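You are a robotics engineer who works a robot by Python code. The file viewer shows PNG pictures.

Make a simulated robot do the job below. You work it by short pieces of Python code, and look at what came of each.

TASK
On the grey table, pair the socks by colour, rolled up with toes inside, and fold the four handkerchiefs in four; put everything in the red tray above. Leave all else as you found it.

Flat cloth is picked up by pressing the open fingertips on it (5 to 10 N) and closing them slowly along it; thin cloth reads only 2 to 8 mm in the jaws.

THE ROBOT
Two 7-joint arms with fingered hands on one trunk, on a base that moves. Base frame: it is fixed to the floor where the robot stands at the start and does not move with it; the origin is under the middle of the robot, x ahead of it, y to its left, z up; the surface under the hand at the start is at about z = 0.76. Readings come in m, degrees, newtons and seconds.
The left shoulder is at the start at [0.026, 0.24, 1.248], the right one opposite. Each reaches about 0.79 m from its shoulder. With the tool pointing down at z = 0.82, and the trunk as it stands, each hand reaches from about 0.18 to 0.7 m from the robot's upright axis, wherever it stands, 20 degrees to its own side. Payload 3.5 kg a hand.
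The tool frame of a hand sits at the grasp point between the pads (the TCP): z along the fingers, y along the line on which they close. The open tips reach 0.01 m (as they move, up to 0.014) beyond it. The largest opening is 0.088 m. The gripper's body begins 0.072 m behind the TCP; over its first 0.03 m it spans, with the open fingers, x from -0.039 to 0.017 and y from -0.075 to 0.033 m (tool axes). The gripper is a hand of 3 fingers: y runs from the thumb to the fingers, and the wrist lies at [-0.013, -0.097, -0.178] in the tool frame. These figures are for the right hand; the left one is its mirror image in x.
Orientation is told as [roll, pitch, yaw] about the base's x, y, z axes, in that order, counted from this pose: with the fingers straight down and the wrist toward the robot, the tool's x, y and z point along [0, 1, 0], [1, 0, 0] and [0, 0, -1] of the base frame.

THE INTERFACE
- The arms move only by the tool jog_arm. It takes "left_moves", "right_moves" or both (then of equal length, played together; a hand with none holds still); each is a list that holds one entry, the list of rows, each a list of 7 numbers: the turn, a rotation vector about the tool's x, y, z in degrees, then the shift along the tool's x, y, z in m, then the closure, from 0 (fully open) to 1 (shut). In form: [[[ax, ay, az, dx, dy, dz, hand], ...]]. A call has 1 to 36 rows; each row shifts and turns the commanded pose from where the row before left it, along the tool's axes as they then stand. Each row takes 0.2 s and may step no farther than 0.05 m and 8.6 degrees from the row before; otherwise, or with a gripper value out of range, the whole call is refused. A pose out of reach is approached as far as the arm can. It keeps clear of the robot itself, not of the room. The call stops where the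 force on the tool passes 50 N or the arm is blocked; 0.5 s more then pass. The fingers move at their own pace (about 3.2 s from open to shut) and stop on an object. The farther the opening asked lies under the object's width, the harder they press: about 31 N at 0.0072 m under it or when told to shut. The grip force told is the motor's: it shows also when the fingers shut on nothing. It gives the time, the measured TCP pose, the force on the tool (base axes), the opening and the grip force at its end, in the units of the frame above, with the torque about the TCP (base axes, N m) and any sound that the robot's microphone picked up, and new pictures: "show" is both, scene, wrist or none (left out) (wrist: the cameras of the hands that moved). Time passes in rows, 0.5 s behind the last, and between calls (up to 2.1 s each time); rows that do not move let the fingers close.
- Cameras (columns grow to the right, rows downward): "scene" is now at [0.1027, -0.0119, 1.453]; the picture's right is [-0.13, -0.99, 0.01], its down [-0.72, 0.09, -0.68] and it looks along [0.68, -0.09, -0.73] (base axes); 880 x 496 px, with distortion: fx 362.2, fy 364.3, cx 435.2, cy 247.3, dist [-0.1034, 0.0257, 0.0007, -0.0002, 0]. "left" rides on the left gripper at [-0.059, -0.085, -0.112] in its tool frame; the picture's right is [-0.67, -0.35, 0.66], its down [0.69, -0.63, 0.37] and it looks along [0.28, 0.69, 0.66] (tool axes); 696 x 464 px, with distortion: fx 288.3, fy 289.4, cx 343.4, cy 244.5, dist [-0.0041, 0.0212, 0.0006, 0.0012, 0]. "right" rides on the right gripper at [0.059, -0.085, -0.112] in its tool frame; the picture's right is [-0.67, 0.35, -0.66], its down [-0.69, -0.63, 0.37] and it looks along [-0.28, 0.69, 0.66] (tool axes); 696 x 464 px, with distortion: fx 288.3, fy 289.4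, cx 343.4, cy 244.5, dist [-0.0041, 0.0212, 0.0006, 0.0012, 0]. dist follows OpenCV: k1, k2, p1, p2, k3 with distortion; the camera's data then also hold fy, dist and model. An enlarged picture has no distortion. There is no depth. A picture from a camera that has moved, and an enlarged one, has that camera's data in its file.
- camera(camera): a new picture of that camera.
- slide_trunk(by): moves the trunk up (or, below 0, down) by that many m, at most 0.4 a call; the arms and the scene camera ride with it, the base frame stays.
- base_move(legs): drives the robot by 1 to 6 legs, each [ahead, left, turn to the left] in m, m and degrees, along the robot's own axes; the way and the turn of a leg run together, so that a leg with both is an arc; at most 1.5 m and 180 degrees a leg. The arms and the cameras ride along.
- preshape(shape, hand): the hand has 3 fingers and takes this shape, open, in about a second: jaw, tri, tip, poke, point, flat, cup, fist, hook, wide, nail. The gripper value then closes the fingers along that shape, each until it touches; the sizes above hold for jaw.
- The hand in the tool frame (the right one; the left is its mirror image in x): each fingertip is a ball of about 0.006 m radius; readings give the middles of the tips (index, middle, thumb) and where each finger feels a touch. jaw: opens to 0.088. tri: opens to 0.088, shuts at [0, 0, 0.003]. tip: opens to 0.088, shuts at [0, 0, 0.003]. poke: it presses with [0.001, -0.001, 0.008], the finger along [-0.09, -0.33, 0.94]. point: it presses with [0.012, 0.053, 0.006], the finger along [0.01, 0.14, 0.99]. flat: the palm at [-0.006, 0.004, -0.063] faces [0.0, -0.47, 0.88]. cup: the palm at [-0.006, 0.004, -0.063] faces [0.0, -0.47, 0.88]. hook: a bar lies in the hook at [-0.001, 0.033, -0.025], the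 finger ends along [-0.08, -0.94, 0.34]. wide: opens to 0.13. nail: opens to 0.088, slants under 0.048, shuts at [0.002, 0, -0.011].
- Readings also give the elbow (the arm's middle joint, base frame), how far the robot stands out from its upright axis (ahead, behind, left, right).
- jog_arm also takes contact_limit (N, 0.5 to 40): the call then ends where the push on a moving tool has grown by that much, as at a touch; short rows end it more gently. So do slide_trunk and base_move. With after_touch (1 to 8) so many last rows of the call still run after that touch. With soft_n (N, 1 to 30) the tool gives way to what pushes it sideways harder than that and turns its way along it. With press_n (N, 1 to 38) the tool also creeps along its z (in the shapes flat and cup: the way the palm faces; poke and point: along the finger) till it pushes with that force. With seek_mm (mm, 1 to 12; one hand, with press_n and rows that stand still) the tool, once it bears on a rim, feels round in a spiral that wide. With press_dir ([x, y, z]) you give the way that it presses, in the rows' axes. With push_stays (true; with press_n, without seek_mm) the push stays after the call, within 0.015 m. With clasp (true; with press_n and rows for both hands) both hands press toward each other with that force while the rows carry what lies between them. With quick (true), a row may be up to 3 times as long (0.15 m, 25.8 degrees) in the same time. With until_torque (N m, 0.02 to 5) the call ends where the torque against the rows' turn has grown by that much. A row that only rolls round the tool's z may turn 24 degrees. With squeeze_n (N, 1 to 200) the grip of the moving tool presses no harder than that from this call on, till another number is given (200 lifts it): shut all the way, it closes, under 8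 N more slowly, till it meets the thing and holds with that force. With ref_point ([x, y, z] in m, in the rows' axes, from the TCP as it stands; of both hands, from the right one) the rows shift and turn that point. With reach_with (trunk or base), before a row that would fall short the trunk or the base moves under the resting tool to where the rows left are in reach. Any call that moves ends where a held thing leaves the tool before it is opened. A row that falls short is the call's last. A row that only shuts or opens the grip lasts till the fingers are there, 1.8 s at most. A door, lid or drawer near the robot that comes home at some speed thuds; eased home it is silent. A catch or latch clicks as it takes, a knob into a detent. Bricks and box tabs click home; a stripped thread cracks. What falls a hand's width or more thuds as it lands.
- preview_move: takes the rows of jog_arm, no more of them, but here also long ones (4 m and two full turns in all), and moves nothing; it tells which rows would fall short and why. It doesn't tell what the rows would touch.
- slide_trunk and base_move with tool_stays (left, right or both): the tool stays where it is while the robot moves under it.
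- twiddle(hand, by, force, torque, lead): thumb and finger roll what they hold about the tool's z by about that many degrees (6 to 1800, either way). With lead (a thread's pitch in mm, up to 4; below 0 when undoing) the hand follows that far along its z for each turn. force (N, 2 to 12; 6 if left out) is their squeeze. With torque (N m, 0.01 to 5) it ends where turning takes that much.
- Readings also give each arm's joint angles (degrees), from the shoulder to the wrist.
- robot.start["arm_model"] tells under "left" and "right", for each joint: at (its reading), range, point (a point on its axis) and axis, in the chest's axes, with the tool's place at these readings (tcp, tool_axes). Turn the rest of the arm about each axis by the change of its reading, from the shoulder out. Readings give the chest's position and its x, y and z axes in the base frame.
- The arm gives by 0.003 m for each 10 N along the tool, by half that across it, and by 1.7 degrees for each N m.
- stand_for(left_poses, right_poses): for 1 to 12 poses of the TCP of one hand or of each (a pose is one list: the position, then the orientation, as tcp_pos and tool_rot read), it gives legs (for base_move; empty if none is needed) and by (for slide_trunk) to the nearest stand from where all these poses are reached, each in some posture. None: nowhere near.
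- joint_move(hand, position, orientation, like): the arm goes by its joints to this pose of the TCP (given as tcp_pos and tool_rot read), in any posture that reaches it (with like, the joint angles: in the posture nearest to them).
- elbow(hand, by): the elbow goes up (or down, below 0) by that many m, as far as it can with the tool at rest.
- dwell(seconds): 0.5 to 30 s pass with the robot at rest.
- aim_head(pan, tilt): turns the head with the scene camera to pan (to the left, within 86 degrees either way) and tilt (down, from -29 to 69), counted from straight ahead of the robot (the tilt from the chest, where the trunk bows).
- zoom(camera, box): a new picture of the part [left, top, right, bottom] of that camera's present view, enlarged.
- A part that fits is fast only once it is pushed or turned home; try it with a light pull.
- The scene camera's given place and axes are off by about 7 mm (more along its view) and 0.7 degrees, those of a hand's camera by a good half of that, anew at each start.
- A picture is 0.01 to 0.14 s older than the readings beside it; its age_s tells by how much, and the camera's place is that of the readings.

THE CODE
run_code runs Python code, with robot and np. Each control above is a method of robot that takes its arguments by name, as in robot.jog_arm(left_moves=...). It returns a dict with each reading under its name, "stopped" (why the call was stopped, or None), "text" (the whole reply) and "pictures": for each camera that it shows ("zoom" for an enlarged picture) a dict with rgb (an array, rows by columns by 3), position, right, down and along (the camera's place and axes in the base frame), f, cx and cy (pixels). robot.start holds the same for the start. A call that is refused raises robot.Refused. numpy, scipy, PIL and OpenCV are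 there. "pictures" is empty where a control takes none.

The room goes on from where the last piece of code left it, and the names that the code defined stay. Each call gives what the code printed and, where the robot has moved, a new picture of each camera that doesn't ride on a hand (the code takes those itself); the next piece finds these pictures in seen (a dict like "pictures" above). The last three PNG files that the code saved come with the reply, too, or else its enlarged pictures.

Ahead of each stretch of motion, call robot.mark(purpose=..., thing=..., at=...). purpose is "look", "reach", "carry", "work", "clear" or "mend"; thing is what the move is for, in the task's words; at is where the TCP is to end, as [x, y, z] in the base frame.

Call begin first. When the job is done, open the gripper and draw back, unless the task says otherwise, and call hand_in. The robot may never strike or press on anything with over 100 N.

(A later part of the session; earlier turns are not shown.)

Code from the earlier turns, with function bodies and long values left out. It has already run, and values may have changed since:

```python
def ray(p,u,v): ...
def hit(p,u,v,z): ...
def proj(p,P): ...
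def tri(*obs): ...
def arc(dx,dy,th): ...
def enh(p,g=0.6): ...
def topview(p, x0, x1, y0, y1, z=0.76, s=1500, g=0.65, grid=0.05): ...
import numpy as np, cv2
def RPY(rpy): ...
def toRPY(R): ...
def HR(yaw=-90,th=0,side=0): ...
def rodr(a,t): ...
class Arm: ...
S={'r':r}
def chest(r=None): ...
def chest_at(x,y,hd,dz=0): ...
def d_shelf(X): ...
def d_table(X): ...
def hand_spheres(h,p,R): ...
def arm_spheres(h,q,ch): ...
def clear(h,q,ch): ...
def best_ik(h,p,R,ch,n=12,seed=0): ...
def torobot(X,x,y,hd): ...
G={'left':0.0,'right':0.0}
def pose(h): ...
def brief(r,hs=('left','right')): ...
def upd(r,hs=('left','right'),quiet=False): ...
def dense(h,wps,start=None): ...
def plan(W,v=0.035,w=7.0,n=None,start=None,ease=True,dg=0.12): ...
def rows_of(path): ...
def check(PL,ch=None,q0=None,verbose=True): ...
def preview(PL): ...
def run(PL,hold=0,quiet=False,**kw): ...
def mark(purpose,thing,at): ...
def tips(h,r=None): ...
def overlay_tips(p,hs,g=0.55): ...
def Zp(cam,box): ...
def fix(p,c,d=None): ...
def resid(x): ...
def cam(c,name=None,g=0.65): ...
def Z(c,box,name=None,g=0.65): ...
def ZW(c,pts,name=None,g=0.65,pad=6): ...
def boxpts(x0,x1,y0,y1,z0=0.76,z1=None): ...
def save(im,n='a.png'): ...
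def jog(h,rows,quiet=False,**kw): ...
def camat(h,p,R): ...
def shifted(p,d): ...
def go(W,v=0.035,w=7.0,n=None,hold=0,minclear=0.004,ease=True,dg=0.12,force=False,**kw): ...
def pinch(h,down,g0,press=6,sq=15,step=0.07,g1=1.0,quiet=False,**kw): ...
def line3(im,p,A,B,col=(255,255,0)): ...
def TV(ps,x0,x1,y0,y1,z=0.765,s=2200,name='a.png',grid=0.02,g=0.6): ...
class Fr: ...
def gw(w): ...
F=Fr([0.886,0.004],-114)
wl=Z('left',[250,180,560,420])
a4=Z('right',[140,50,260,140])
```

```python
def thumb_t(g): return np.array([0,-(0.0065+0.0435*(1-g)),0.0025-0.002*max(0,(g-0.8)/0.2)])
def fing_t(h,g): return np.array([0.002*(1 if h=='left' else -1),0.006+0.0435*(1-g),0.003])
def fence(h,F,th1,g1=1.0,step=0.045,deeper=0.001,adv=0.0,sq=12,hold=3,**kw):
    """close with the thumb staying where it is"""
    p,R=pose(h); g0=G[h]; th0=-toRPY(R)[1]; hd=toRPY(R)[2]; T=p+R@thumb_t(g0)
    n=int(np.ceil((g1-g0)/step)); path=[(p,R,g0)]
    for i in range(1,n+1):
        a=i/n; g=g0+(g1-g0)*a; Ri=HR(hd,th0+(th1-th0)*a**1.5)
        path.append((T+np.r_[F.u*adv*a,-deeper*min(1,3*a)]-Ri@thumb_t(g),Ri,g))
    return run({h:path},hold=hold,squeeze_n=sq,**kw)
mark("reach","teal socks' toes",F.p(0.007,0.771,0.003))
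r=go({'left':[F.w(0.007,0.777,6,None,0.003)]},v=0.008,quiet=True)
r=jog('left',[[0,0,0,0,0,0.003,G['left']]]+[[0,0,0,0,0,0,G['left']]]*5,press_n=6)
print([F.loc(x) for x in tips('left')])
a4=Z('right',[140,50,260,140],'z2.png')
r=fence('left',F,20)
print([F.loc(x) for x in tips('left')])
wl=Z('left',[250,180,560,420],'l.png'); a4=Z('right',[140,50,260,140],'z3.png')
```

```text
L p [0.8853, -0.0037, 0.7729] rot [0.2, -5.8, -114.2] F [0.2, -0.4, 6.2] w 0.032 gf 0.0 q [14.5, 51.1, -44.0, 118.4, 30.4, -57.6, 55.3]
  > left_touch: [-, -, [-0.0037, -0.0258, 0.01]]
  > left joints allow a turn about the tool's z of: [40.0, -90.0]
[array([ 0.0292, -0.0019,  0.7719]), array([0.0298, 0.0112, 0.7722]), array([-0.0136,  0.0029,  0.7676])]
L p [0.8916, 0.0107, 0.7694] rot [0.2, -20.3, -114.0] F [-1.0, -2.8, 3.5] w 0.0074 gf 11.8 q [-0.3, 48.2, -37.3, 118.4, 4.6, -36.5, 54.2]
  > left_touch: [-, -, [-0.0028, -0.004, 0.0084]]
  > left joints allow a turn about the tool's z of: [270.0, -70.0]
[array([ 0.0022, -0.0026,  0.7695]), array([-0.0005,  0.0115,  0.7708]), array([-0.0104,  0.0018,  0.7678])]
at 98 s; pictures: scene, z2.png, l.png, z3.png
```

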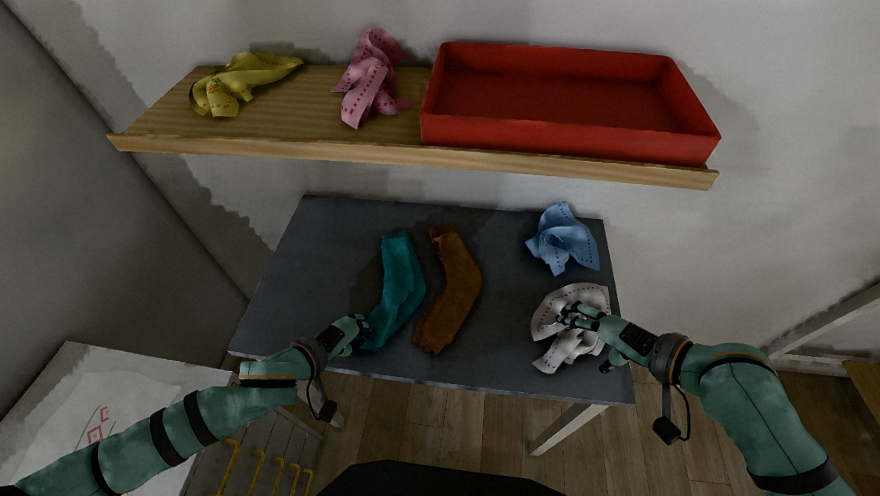

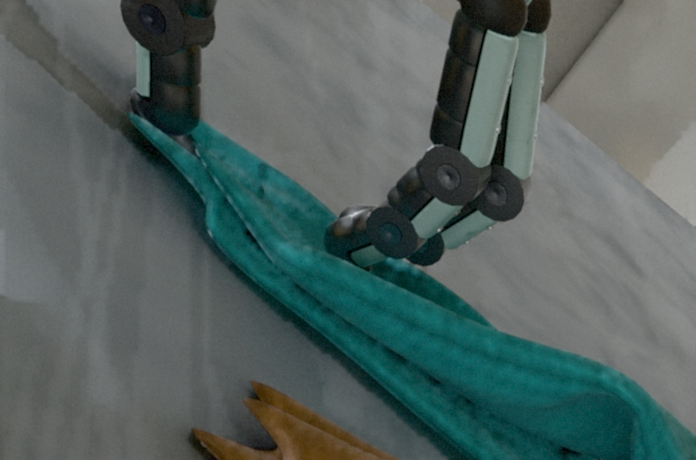

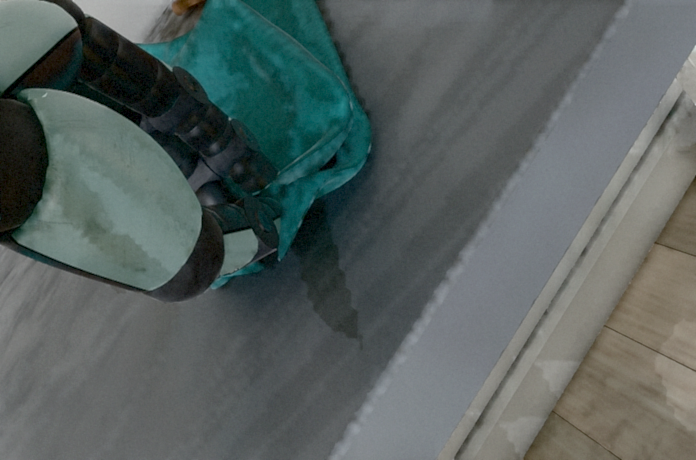

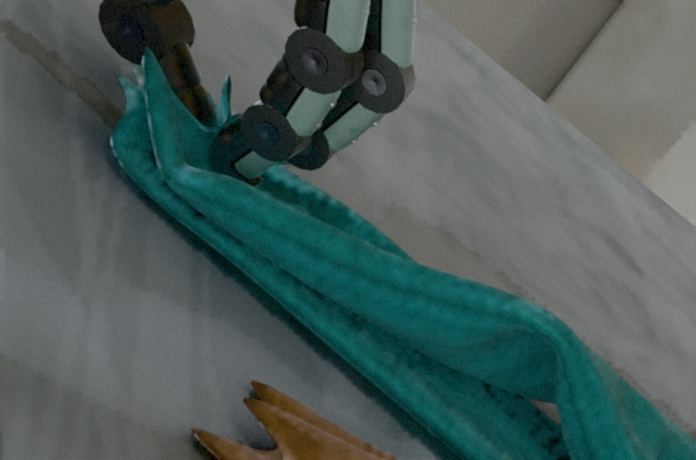

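```python
mark("work","teal socks, first turn",F.p(0.052,0.791))
W={'left':[F.w(-0.004,0.785,12,None,0.003),F.w(0.010,0.801,-8,None,0.003),F.w(0.033,0.802,-30,None,0.003),F.w(0.052,0.791,-45,None,0.003)]}
check(plan(W,v=0.012,w=6))
r=go(W,v=0.012,w=6,hold=2)
wl=Z('left',[250,130,600,420],'l.png'); a4=Z('right',[140,30,290,150],'z3.png'); zs=Z('scene',[340,280,430,355],'z1.png')
```

```text
left rows 13 clear shelf/table/wall [0.029 0.025 0.208] at [11  0 13] ikerr 0.0000 qend [  54.   35.  -58.   78.   98. -110.   60.]
arm-arm 0.255 at 13
L p [0.8678, -0.0446, 0.7891] rot [-0.4, 45.2, -114.2] F [0.2, -1.9, -0.4] w 0.0064 gf 12.7 q [53.7, 35.0, -57.6, 79.0, 98.4, -109.8, 60.1]
  > left joints allow a turn about the tool's z of: [70.0, -100.0]
at 101 s; pictures: scene, l.png, z3.png, z1.png
```

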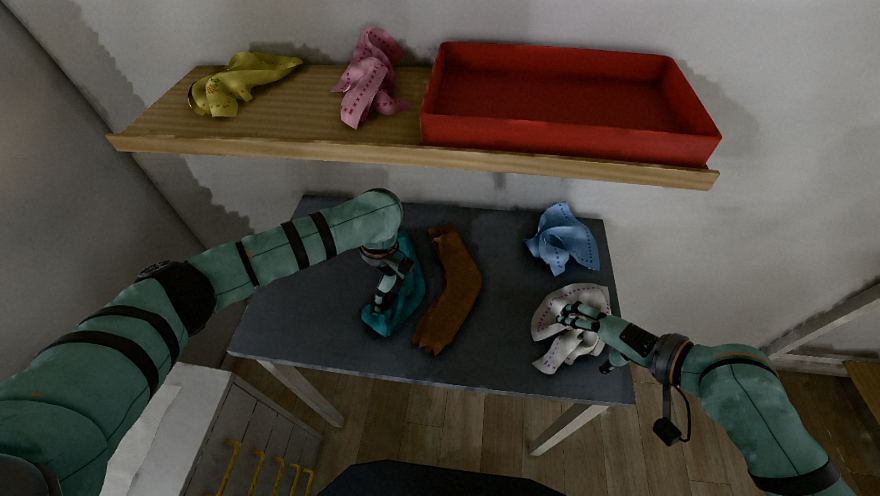

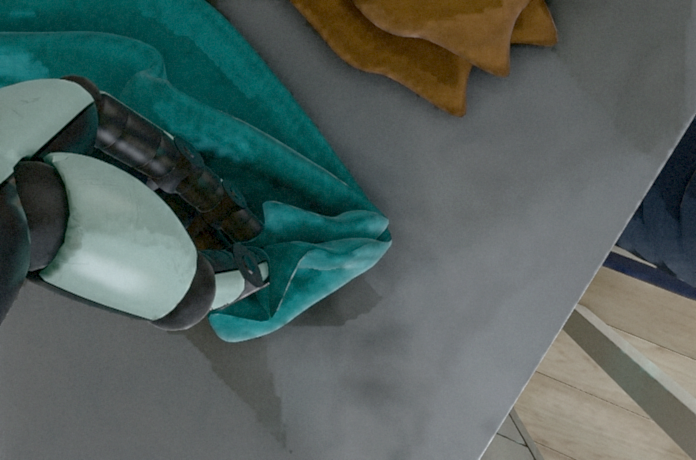

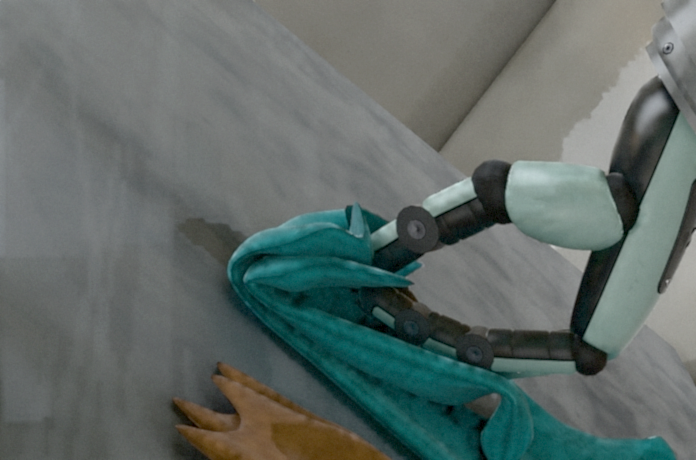

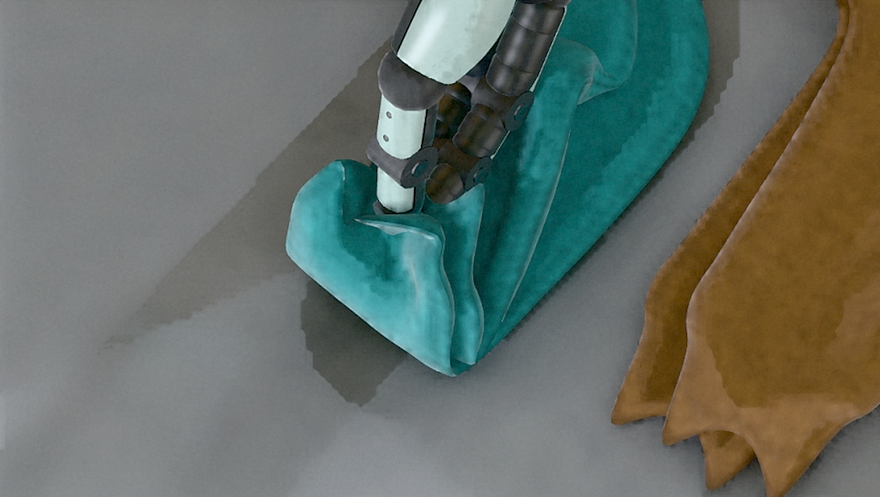

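```python
mark("clear","teal socks, first turn",F.p(0.035,0.812))
W={'left':[F.w(0.055,0.790,-45,0.88,0.003),F.w(0.064,0.794,-45,0.78,0.003),F.w(0.07,0.812,-30,0.7,0.003),F.w(0.036,0.815,10,0.55,0.003)]}
r=go(W,v=0.015,dg=0.06,hold=2)
wl=Z('left',[250,130,600,420],'l.png'); a4=Z('right',[140,30,290,150],'z3.png'); zs=Z('scene',[340,280,430,355])
TV([wl,zs],0.80,0.93,-0.10,0.03,z=0.772,s=4000,grid=0.01)
```

```text
L p [0.8745, -0.0305, 0.8146] rot [0.3, -10.0, -114.2] F [-1.6, -0.6, -1.4] w 0.0387 gf 0.0 q [18.4, 51.7, -42.2, 121.2, 32.2, -59.9, 57.3]
  > left joints allow a turn about the tool's z of: [40.0, -90.0]
at 105 s; pictures: scene, l.png, z3.png, a.png
```

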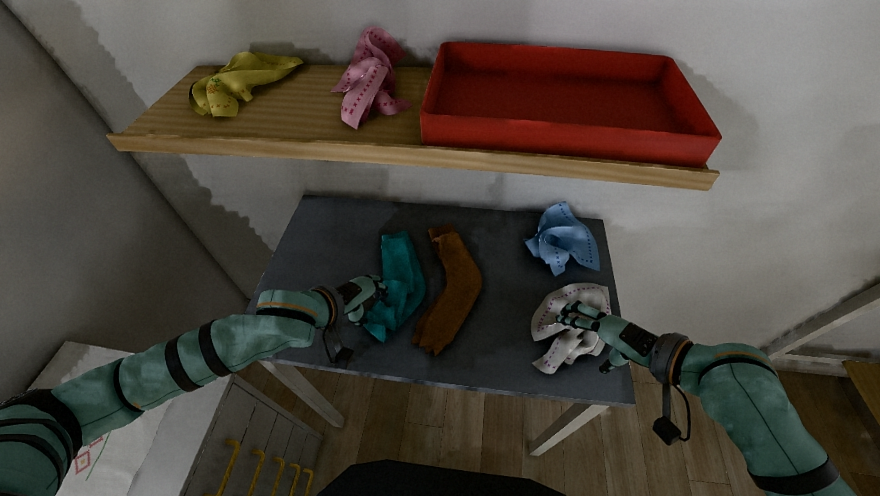

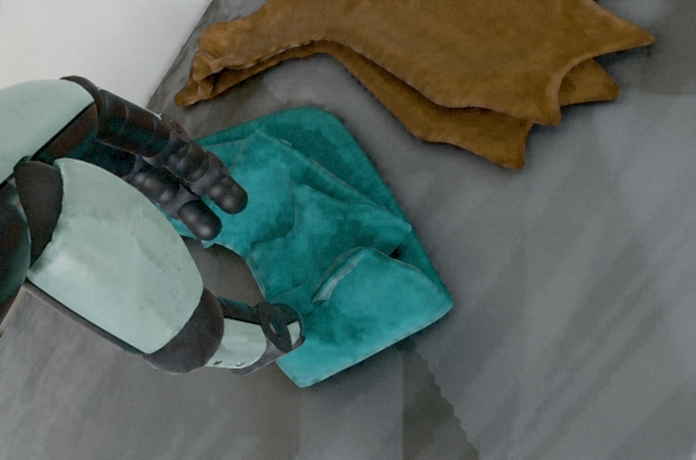

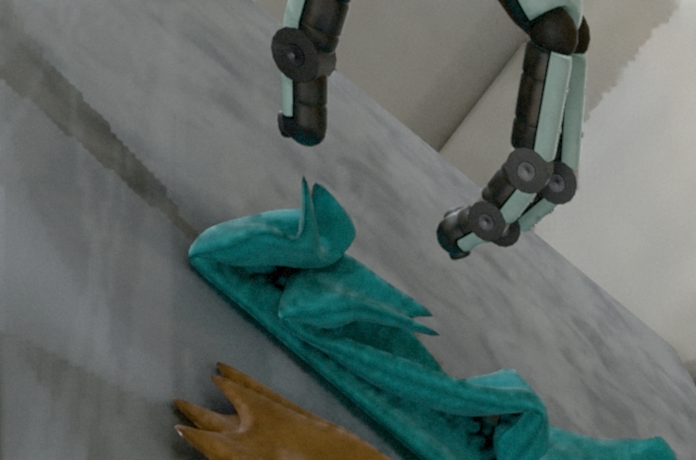

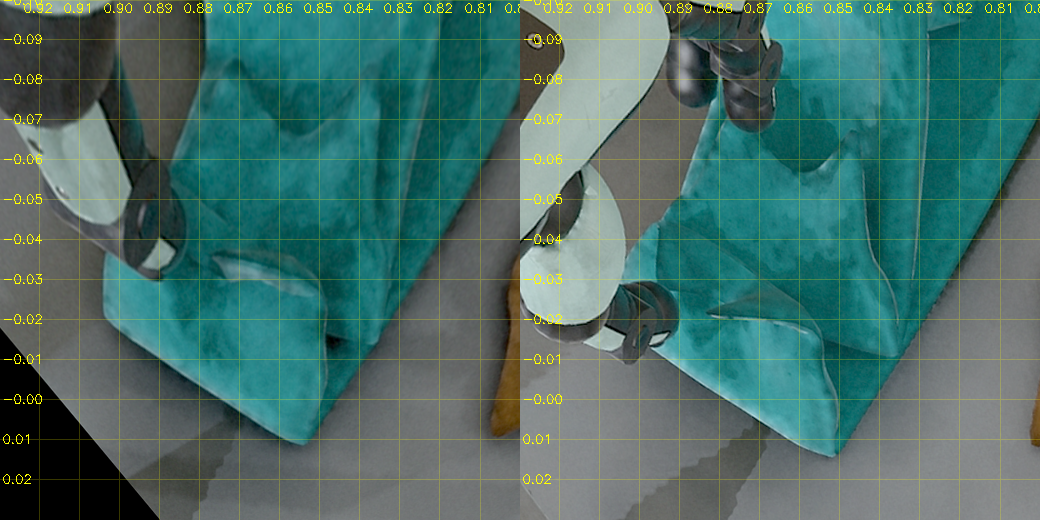

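```python
def tp(h,F,T,Fi,lat=0,dy=0):
    """waypoint from thumb and finger tip centres (s,z)"""
    T=np.array(T);Fi=np.array(Fi); D=np.linalg.norm(Fi-T); g=float(np.clip(1-(D-0.0125)/0.087,0,1))
    d=fing_t(h,g)-thumb_t(g); th=np.degrees(np.arctan2(Fi[1]-T[1],Fi[0]-T[0])+np.arctan2(d[2],d[1]))
    R=HR(F.hd+dy,th); m=(T+Fi)/2; c=(fing_t(h,g)+thumb_t(g))/2*[0,1,1]
    return (F.p(m[0],m[1],lat)-R@c,R,g)
def looks(h='left',rb=(140,30,290,150),sb=(340,270,440,355)):
    global wl,a4,zs
    wl=Z('left',[250,130,600,420],'l.png'); a4=Z('right',rb,'z3.png'); zs=Z('scene',sb,'z1.png')
F=Fr([0.886,0.004],-118)
print(F.loc([0.903,-0.02]),F.loc([0.853,0.012]),F.loc([0.865,-0.032]),F.loc([0.858,-0.062]))
mark("reach","teal socks, second turn",F.p(0.025,0.772,-0.003))
L=-0.002
W={'left':[tp('left',F,(0.002,0.802),(0.026,0.808),L),tp('left',F,(0.001,0.785),(0.036,0.792),L),tp('left',F,(0.001,0.7655),(0.041,0.7745),L)]}
r=go(W,v=0.008,dg=0.05,hold=2)
print([F.loc(x) for x in tips('left')])
looks()
```

```text
[0.0132 0.0263] [ 0.0084 -0.0329] [ 0.0416 -0.0016] [0.0714 0.0063]
L p [0.8745, -0.0127, 0.7753] rot [0.0, -13.3, -118.0] F [1.4, 0.1, 6.6] w 0.0278 gf 0.0 q [12.7, 50.8, -44.0, 116.7, 21.8, -45.4, 51.6]
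  > left_touch: [-, -, [-0.0033, -0.0232, 0.0101]]
  > left joints allow a turn about the tool's z of: [280.0, -80.0]
[array([ 0.0407, -0.0071,  0.7769]), array([0.0394, 0.0065, 0.7773]), array([ 0.002 , -0.0021,  0.7681])]
at 108 s; pictures: scene, l.png, z3.png, z1.png
```

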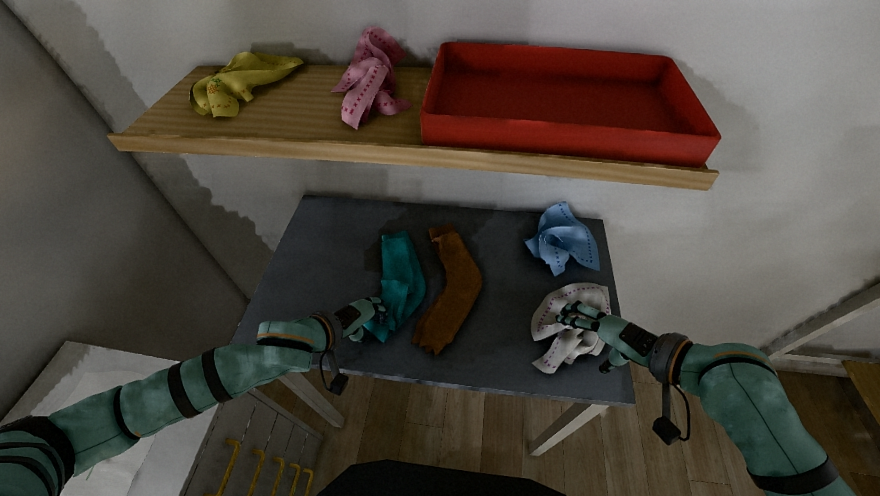

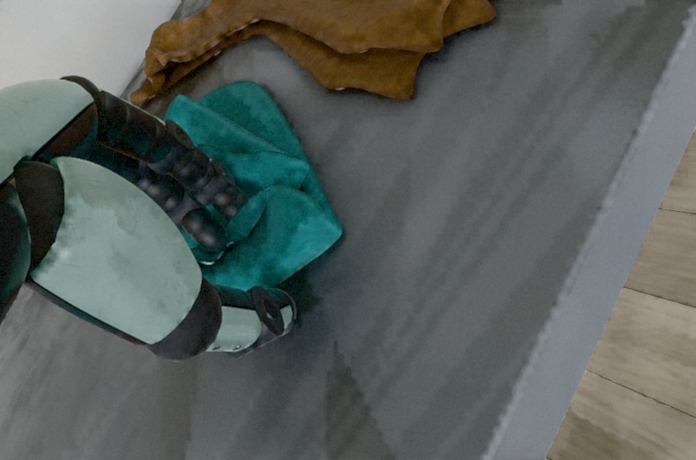

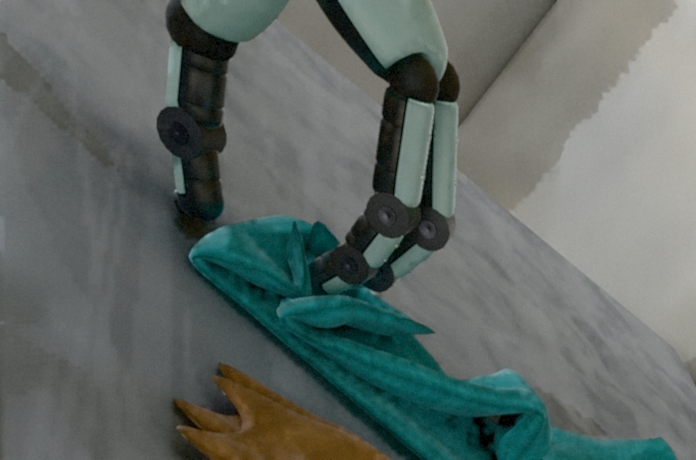

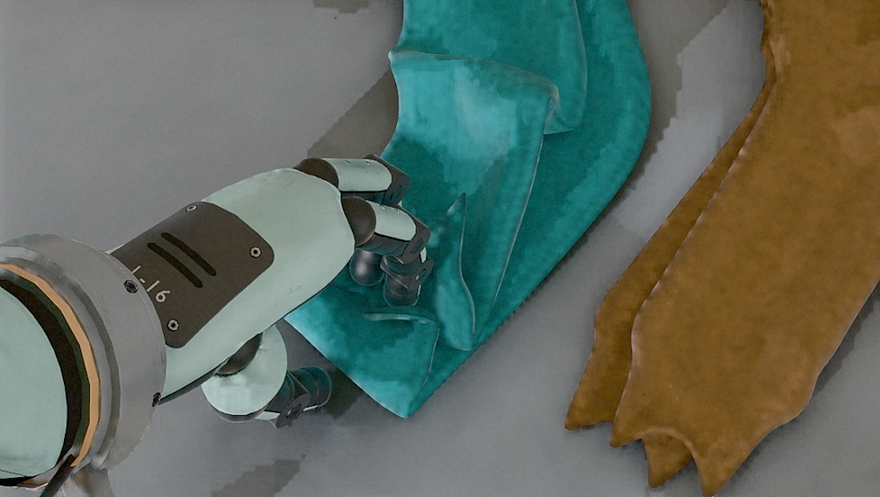

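```python
mark("work","teal socks, second turn",F.p(0.034,0.778,-0.002))
w3=tp('left',F,(0.024,0.7755),(0.043,0.775),L)
W={'left':[tp('left',F,(0.011,0.767),(0.041,0.7745),L),tp('left',F,(0.018,0.7705),(0.042,0.7745),L),w3,(None,None,1.0)]}
r=go(W,v=0.004,w=3,dg=0.045,hold=3,ease=False,squeeze_n=10)
print([F.loc(x) for x in tips('left')])
looks()
```

```text
L p [0.8682, -0.025, 0.7759] rot [-0.3, -4.1, -118.0] F [0.1, 1.1, -0.2] w 0.0087 gf 9.5 q [22.3, 50.5, -47.9, 114.5, 37.2, -57.6, 52.3]
  > left joints allow a turn about the tool's z of: [40.0, -100.0]
[array([ 0.0442, -0.0071,  0.7732]), array([0.0431, 0.0085, 0.7746]), array([ 0.0295, -0.0036,  0.7752])]
at 111 s; pictures: scene, l.png, z3.png, z1.png
```

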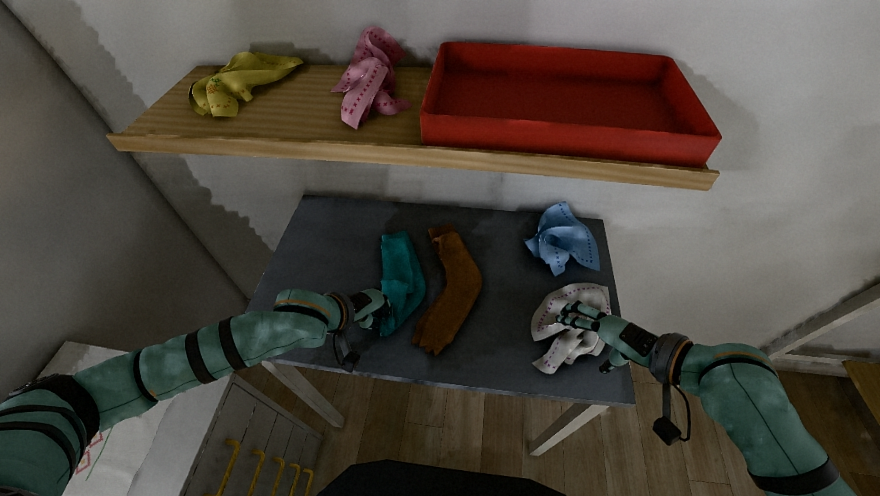

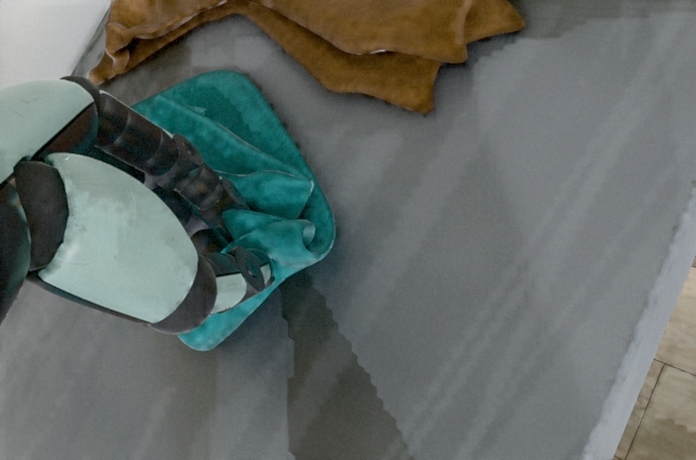

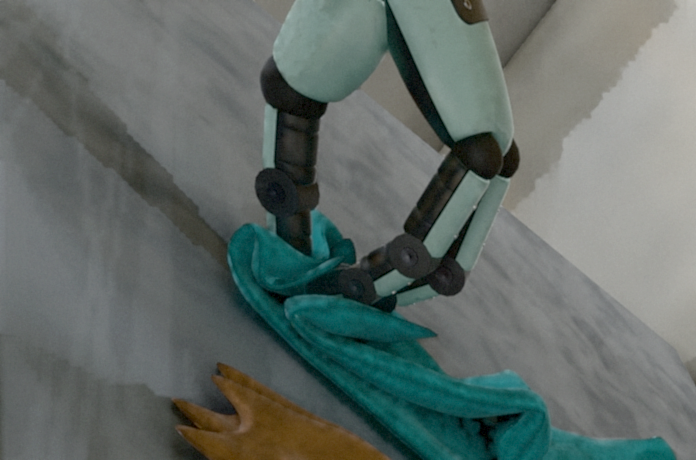

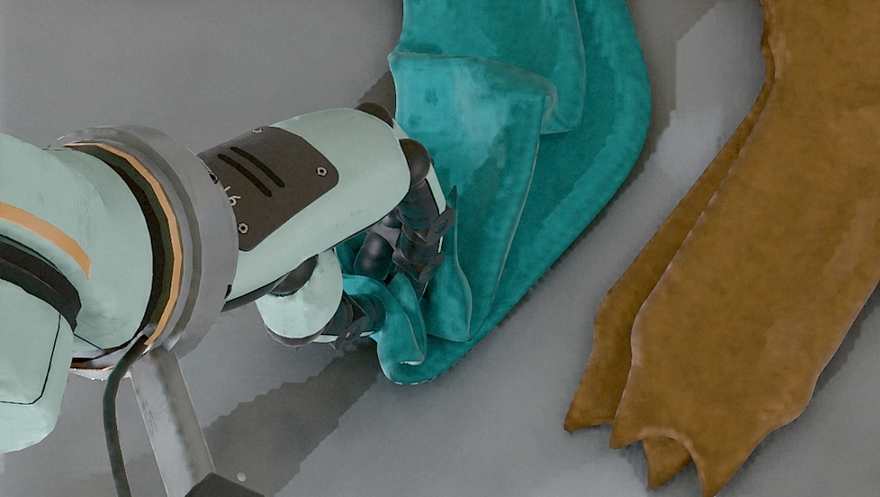

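```python
mark("work","teal socks, second turn",F.p(0.066,0.812,L))
W={'left':[F.w(0.043,0.795,-10,None,L),F.w(0.066,0.812,-22,None,L)]}
r=go(W,v=0.012,w=6,hold=1)
looks()
```

```text
L p [0.8526, -0.0539, 0.8116] rot [0.1, 21.9, -117.9] F [0.7, -2.1, -2.3] w 0.0062 gf 9.9 q [46.7, 44.1, -54.3, 100.9, 77.6, -90.9, 57.7]
  > left joints allow a turn about the tool's z of: [120.0, -80.0]
at 113 s; pictures: scene, l.png, z3.png, z1.png
```

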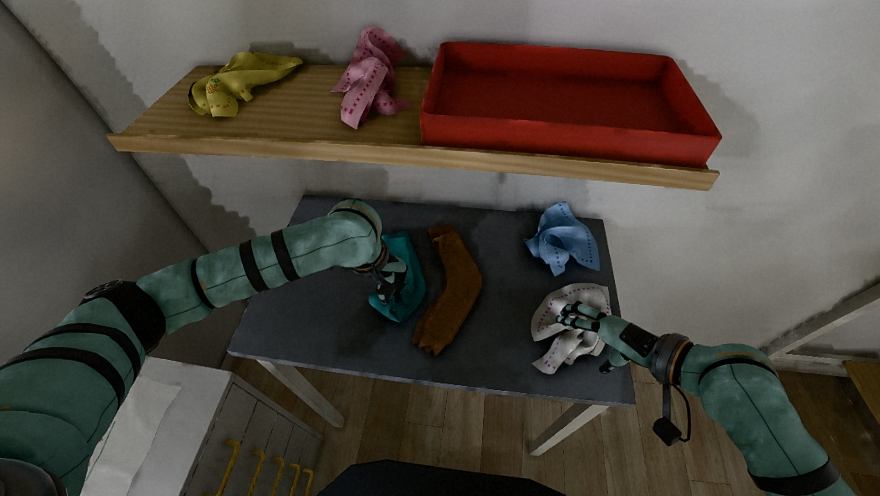

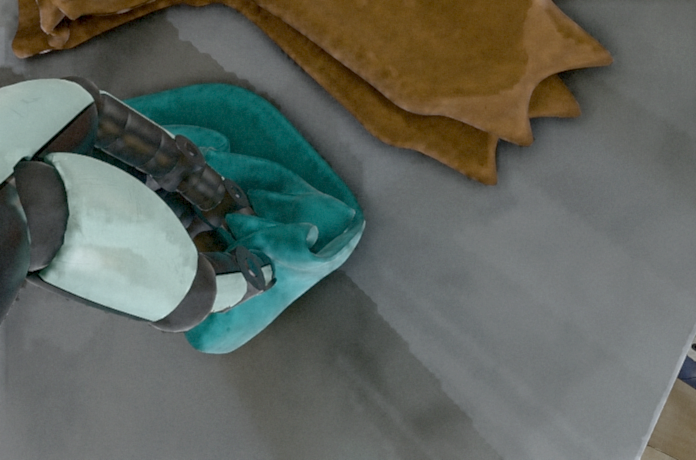

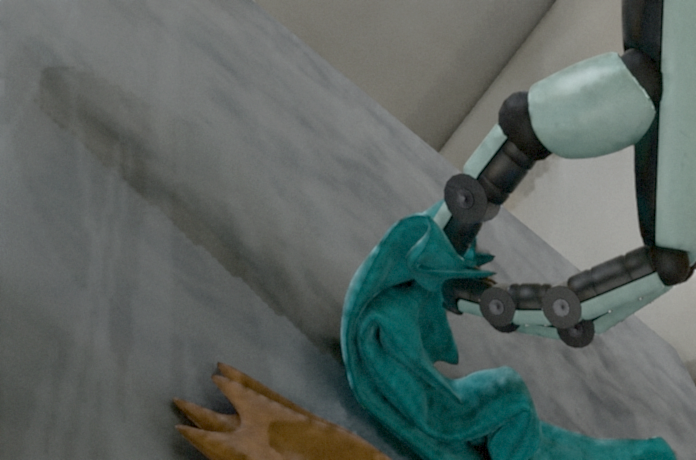

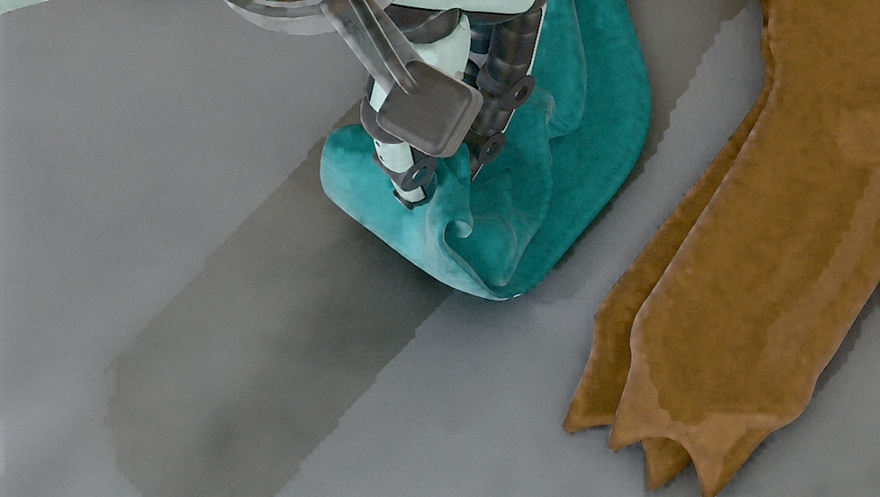

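```python
mark("work","teal socks, second turn",F.p(0.10,0.798,L))
W={'left':[F.w(0.086,0.811,-42,None,L),F.w(0.10,0.798,-58,None,L)]}
check(plan(W,v=0.012,w=6))
r=go(W,v=0.012,w=6,hold=1)
print([F.loc(x) for x in tips('left')])
looks(rb=(160,50,320,180),sb=(340,250,450,340))
```

```text
left rows 8 clear shelf/table/wall [0.008 0.043 0.133] at [3 8 8] ikerr 0.0002 qend [  68.   16.  -63.   40.  108. -117.   46.]
arm-arm 0.234 at 8
L p [0.8377, -0.083, 0.7968] rot [0.3, 58.3, -117.8] F [1.1, -1.3, -0.4] w 0.006 gf 9.5 q [67.6, 16.6, -63.5, 41.2, 108.5, -117.6, 47.3]
  > left joints allow a turn about the tool's z of: [20.0, -60.0]
[array([ 0.1013, -0.0072,  0.7889]), array([0.1014, 0.0072, 0.7895]), array([ 0.0951, -0.0025,  0.8011])]
at 116 s; pictures: scene, l.png, z3.png, z1.png
```

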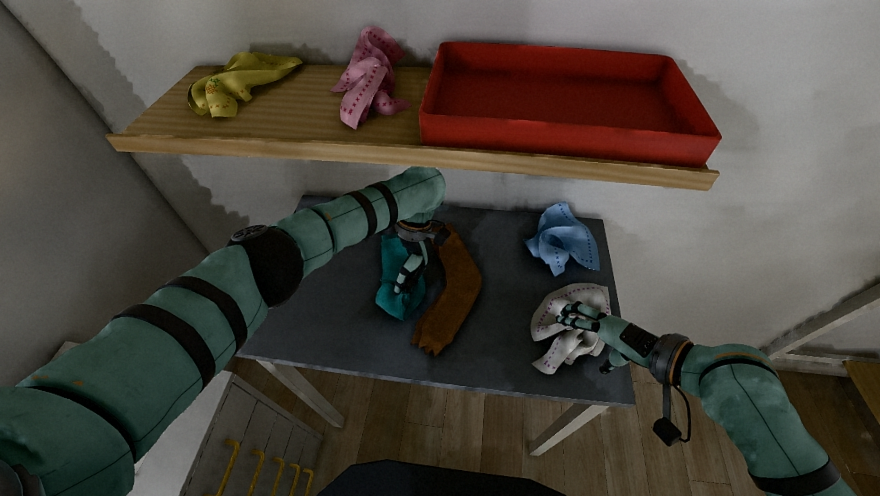

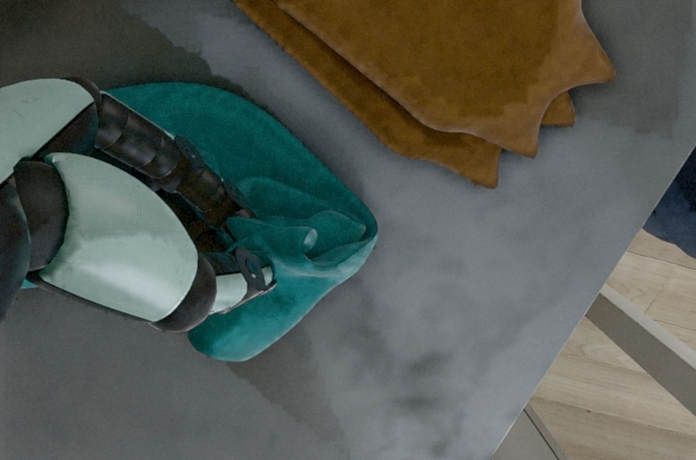

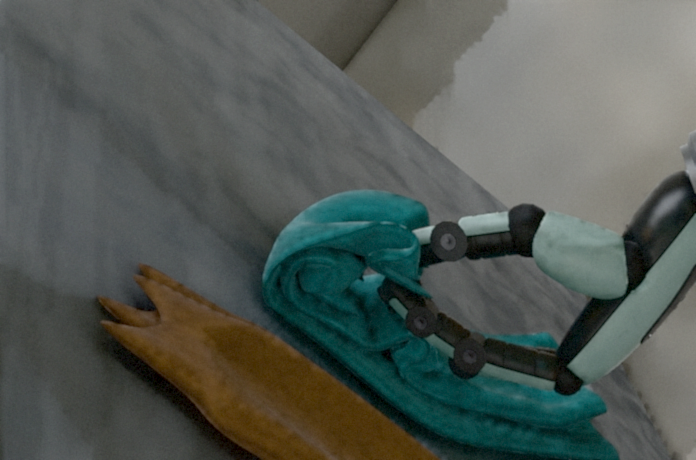

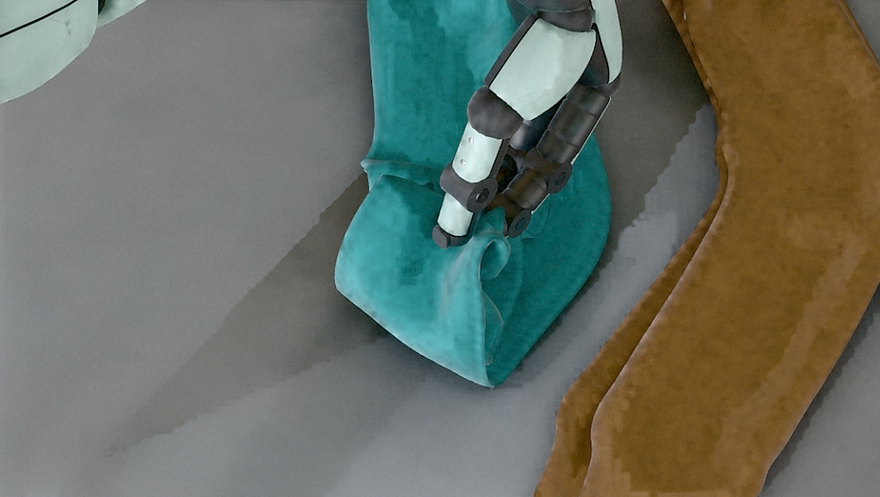

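```python
mark("clear","teal socks, second turn",F.p(0.08,0.825,L))
W={'left':[tp('left',F,(0.099,0.801),(0.113,0.789),L),tp('left',F,(0.103,0.796),(0.128,0.790),L),tp('left',F,(0.103,0.794),(0.137,0.797),L),tp('left',F,(0.095,0.813),(0.135,0.822),L),tp('left',F,(0.045,0.817),(0.10,0.832),L)]}
check(plan(W,v=0.012,w=6,dg=0.06))
r=go(W,v=0.012,w=6,dg=0.06,hold=1)
looks(rb=(160,50,320,180),sb=(340,250,450,340))
TV([wl,zs],0.77,0.92,-0.17,0.0,z=0.775,s=3600,grid=0.01,name='l.png')
```

```text
left rows 18 clear shelf/table/wall [0.02  0.041 0.133] at [5 0 0] ikerr 0.0002 qend [ 23.  51. -45. 117.  29. -52.  55.]
arm-arm 0.233 at 0
L p [0.8513, -0.0584, 0.8276] rot [-0.3, -16.0, -118.0] F [-0.5, -2.4, -1.5] w 0.0438 gf 0.0 q [22.6, 50.7, -44.4, 117.5, 28.8, -51.2, 54.6]
  > left joints allow a turn about the tool's z of: [40.0, -90.0]
at 120 s; pictures: scene, z3.png, z1.png, l.png
```

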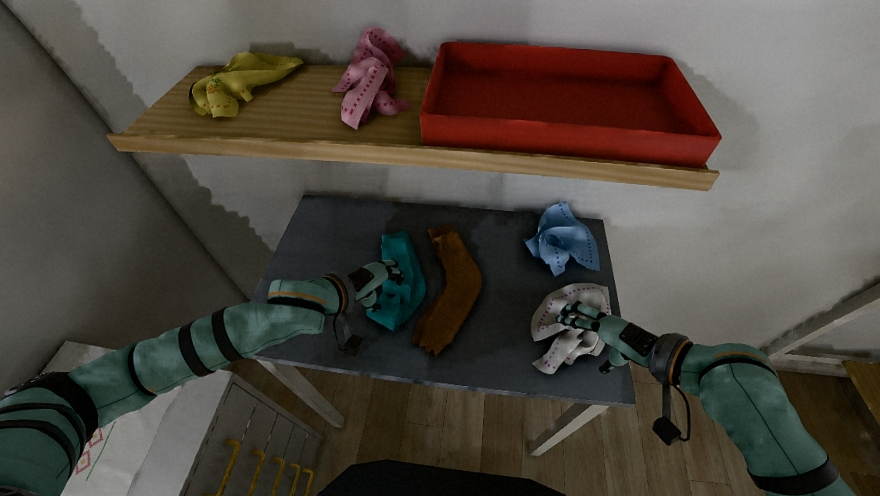

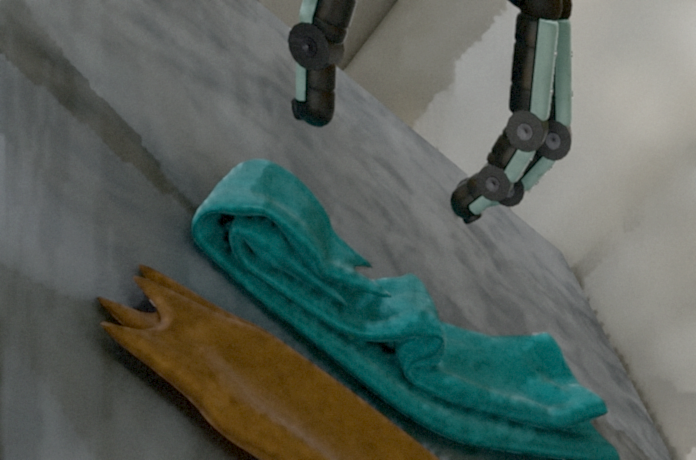

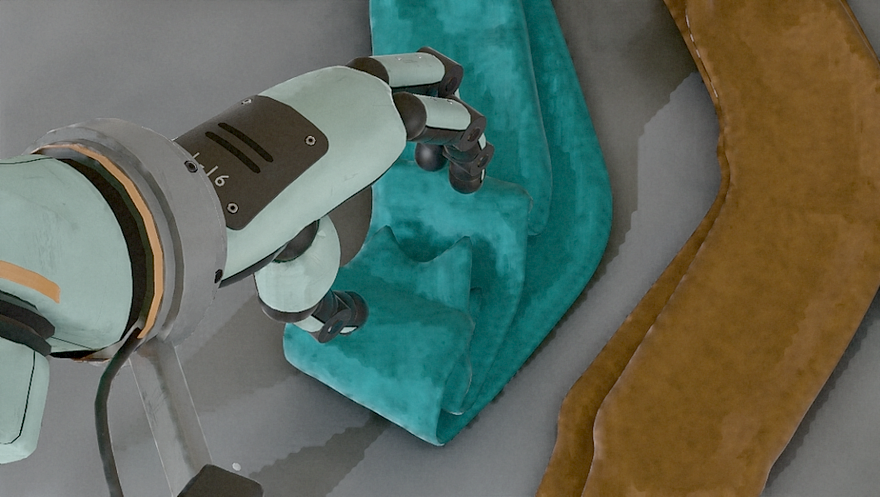

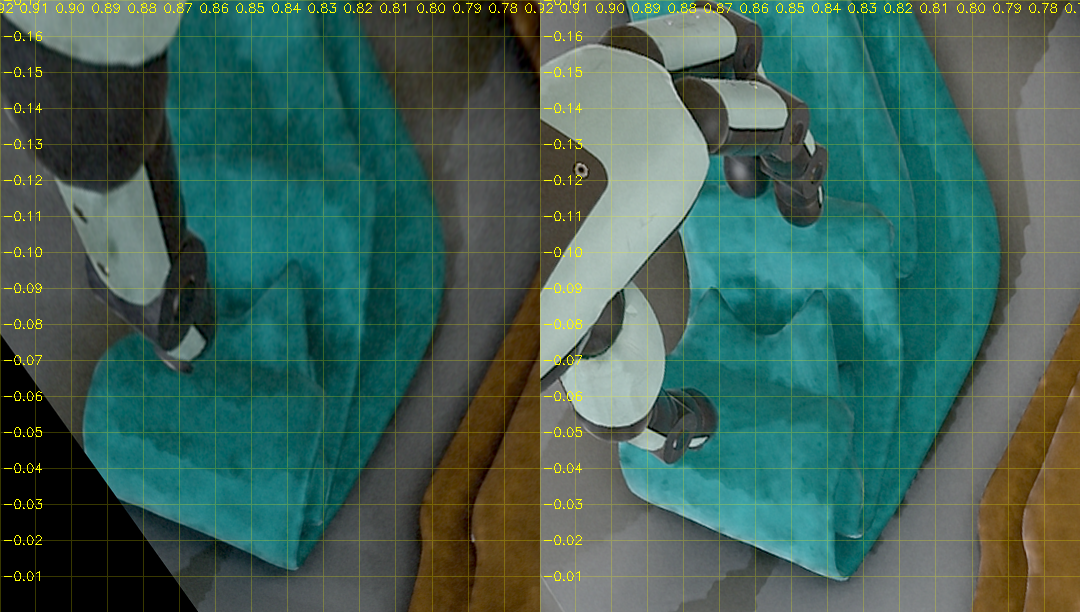

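```python
F=Fr([0.886,0.004],-113)
print([F.loc(x) for x in ([0.889,-0.032],[0.837,-0.011],[0.852,-0.078],[0.835,-0.10],[0.875,-0.085])])
L=-0.009
mark("mend","teal socks, second turn",F.p(0.016,0.774,L))
W={'left':[tp('left',F,(0.005,0.797),(0.066,0.805),L),tp('left',F,(-0.002,0.781),(0.060,0.791),L),tp('left',F,(-0.004,0.772),(0.045,0.787),L),tp('left',F,(-0.004,0.7667),(0.035,0.7755),L)]}
r=go(W,v=0.009,dg=0.05,hold=2)
print([F.loc(x) for x in tips('left')])
looks(rb=(140,40,300,170),sb=(340,265,450,355))
```

```text
[array([0.032 , 0.0168]), array([ 0.033 , -0.0392]), array([0.0888, 0.0007]), array([ 0.1157, -0.0063]), array([0.0862, 0.0246])]
L p [0.8716, -0.0065, 0.7749] rot [0.4, -13.2, -113.0] F [-0.4, -1.6, 1.1] w 0.0269 gf 0.1 q [10.8, 48.4, -43.9, 118.7, 16.5, -51.8, 59.4]
  > left_touch: [-, -, [-0.0043, -0.0211, 0.0107]]
  > left joints allow a turn about the tool's z of: [290.0, -80.0]
[array([ 0.0342, -0.014 ,  0.7765]), array([ 0.0352, -0.0001,  0.7766]), array([-0.0017, -0.0092,  0.7693])]
at 123 s; pictures: scene, l.png, z3.png, z1.png
```

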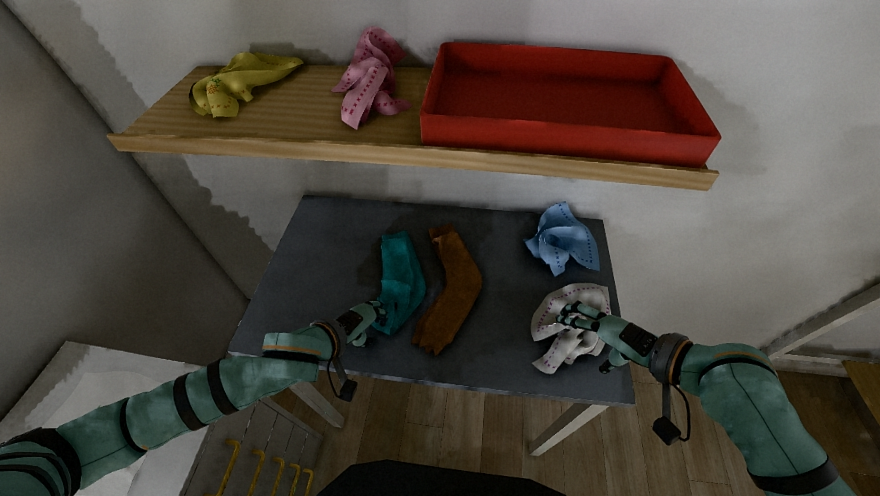

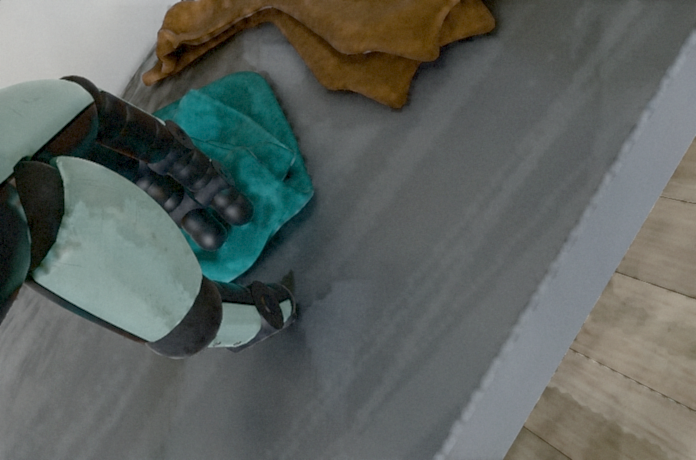

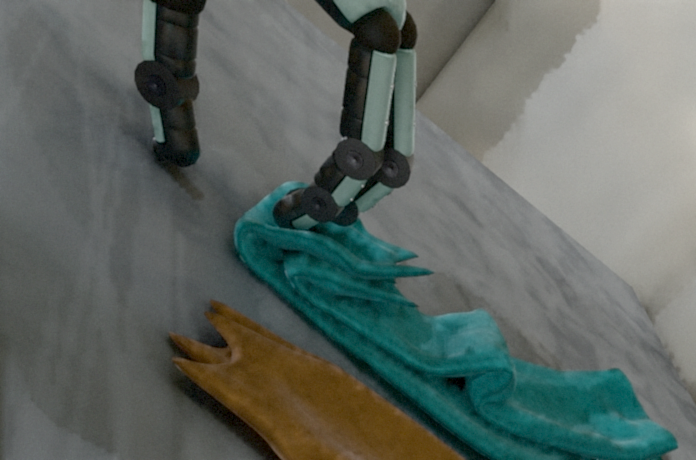

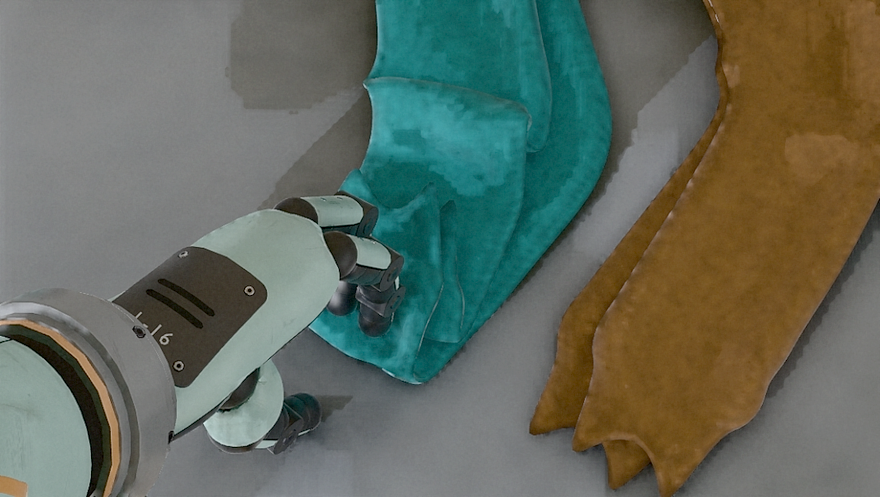

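```python
mark("work","teal socks, second turn",F.p(0.047,0.777,L))
W={'left':[tp('left',F,(0.002,0.772),(0.040,0.792),L),tp('left',F,(0.006,0.771),(0.055,0.794),L),tp('left',F,(0.009,0.7667),(0.055,0.775),L)]}
r=go(W,v=0.008,w=5,dg=0.05,hold=1,quiet=True)
W={'left':[tp('left',F,(0.021,0.767),(0.055,0.7745),L),tp('left',F,(0.029,0.7695),(0.055,0.7745),L),tp('left',F,(0.036,0.774),(0.056,0.7745),L),(None,None,1.0)]}
r=go(W,v=0.004,w=3,dg=0.045,hold=3,ease=False,squeeze_n=12)
print([F.loc(x) for x in tips('left')])
looks(rb=(140,40,300,170),sb=(340,265,450,355))
```

```text
L p [0.8601, -0.0342, 0.776] rot [0.3, -6.4, -113.0] F [1.3, -1.8, 2.5] w 0.0072 gf 11.8 q [21.3, 46.9, -47.3, 113.8, 30.4, -60.5, 59.0]
  > left joints allow a turn about the tool's z of: [40.0, -90.0]
[array([ 0.0536, -0.0141,  0.7735]), array([0.0537, 0.0002, 0.7739]), array([ 0.0402, -0.0103,  0.7736])]
at 130 s; pictures: scene, l.png, z3.png, z1.png
```

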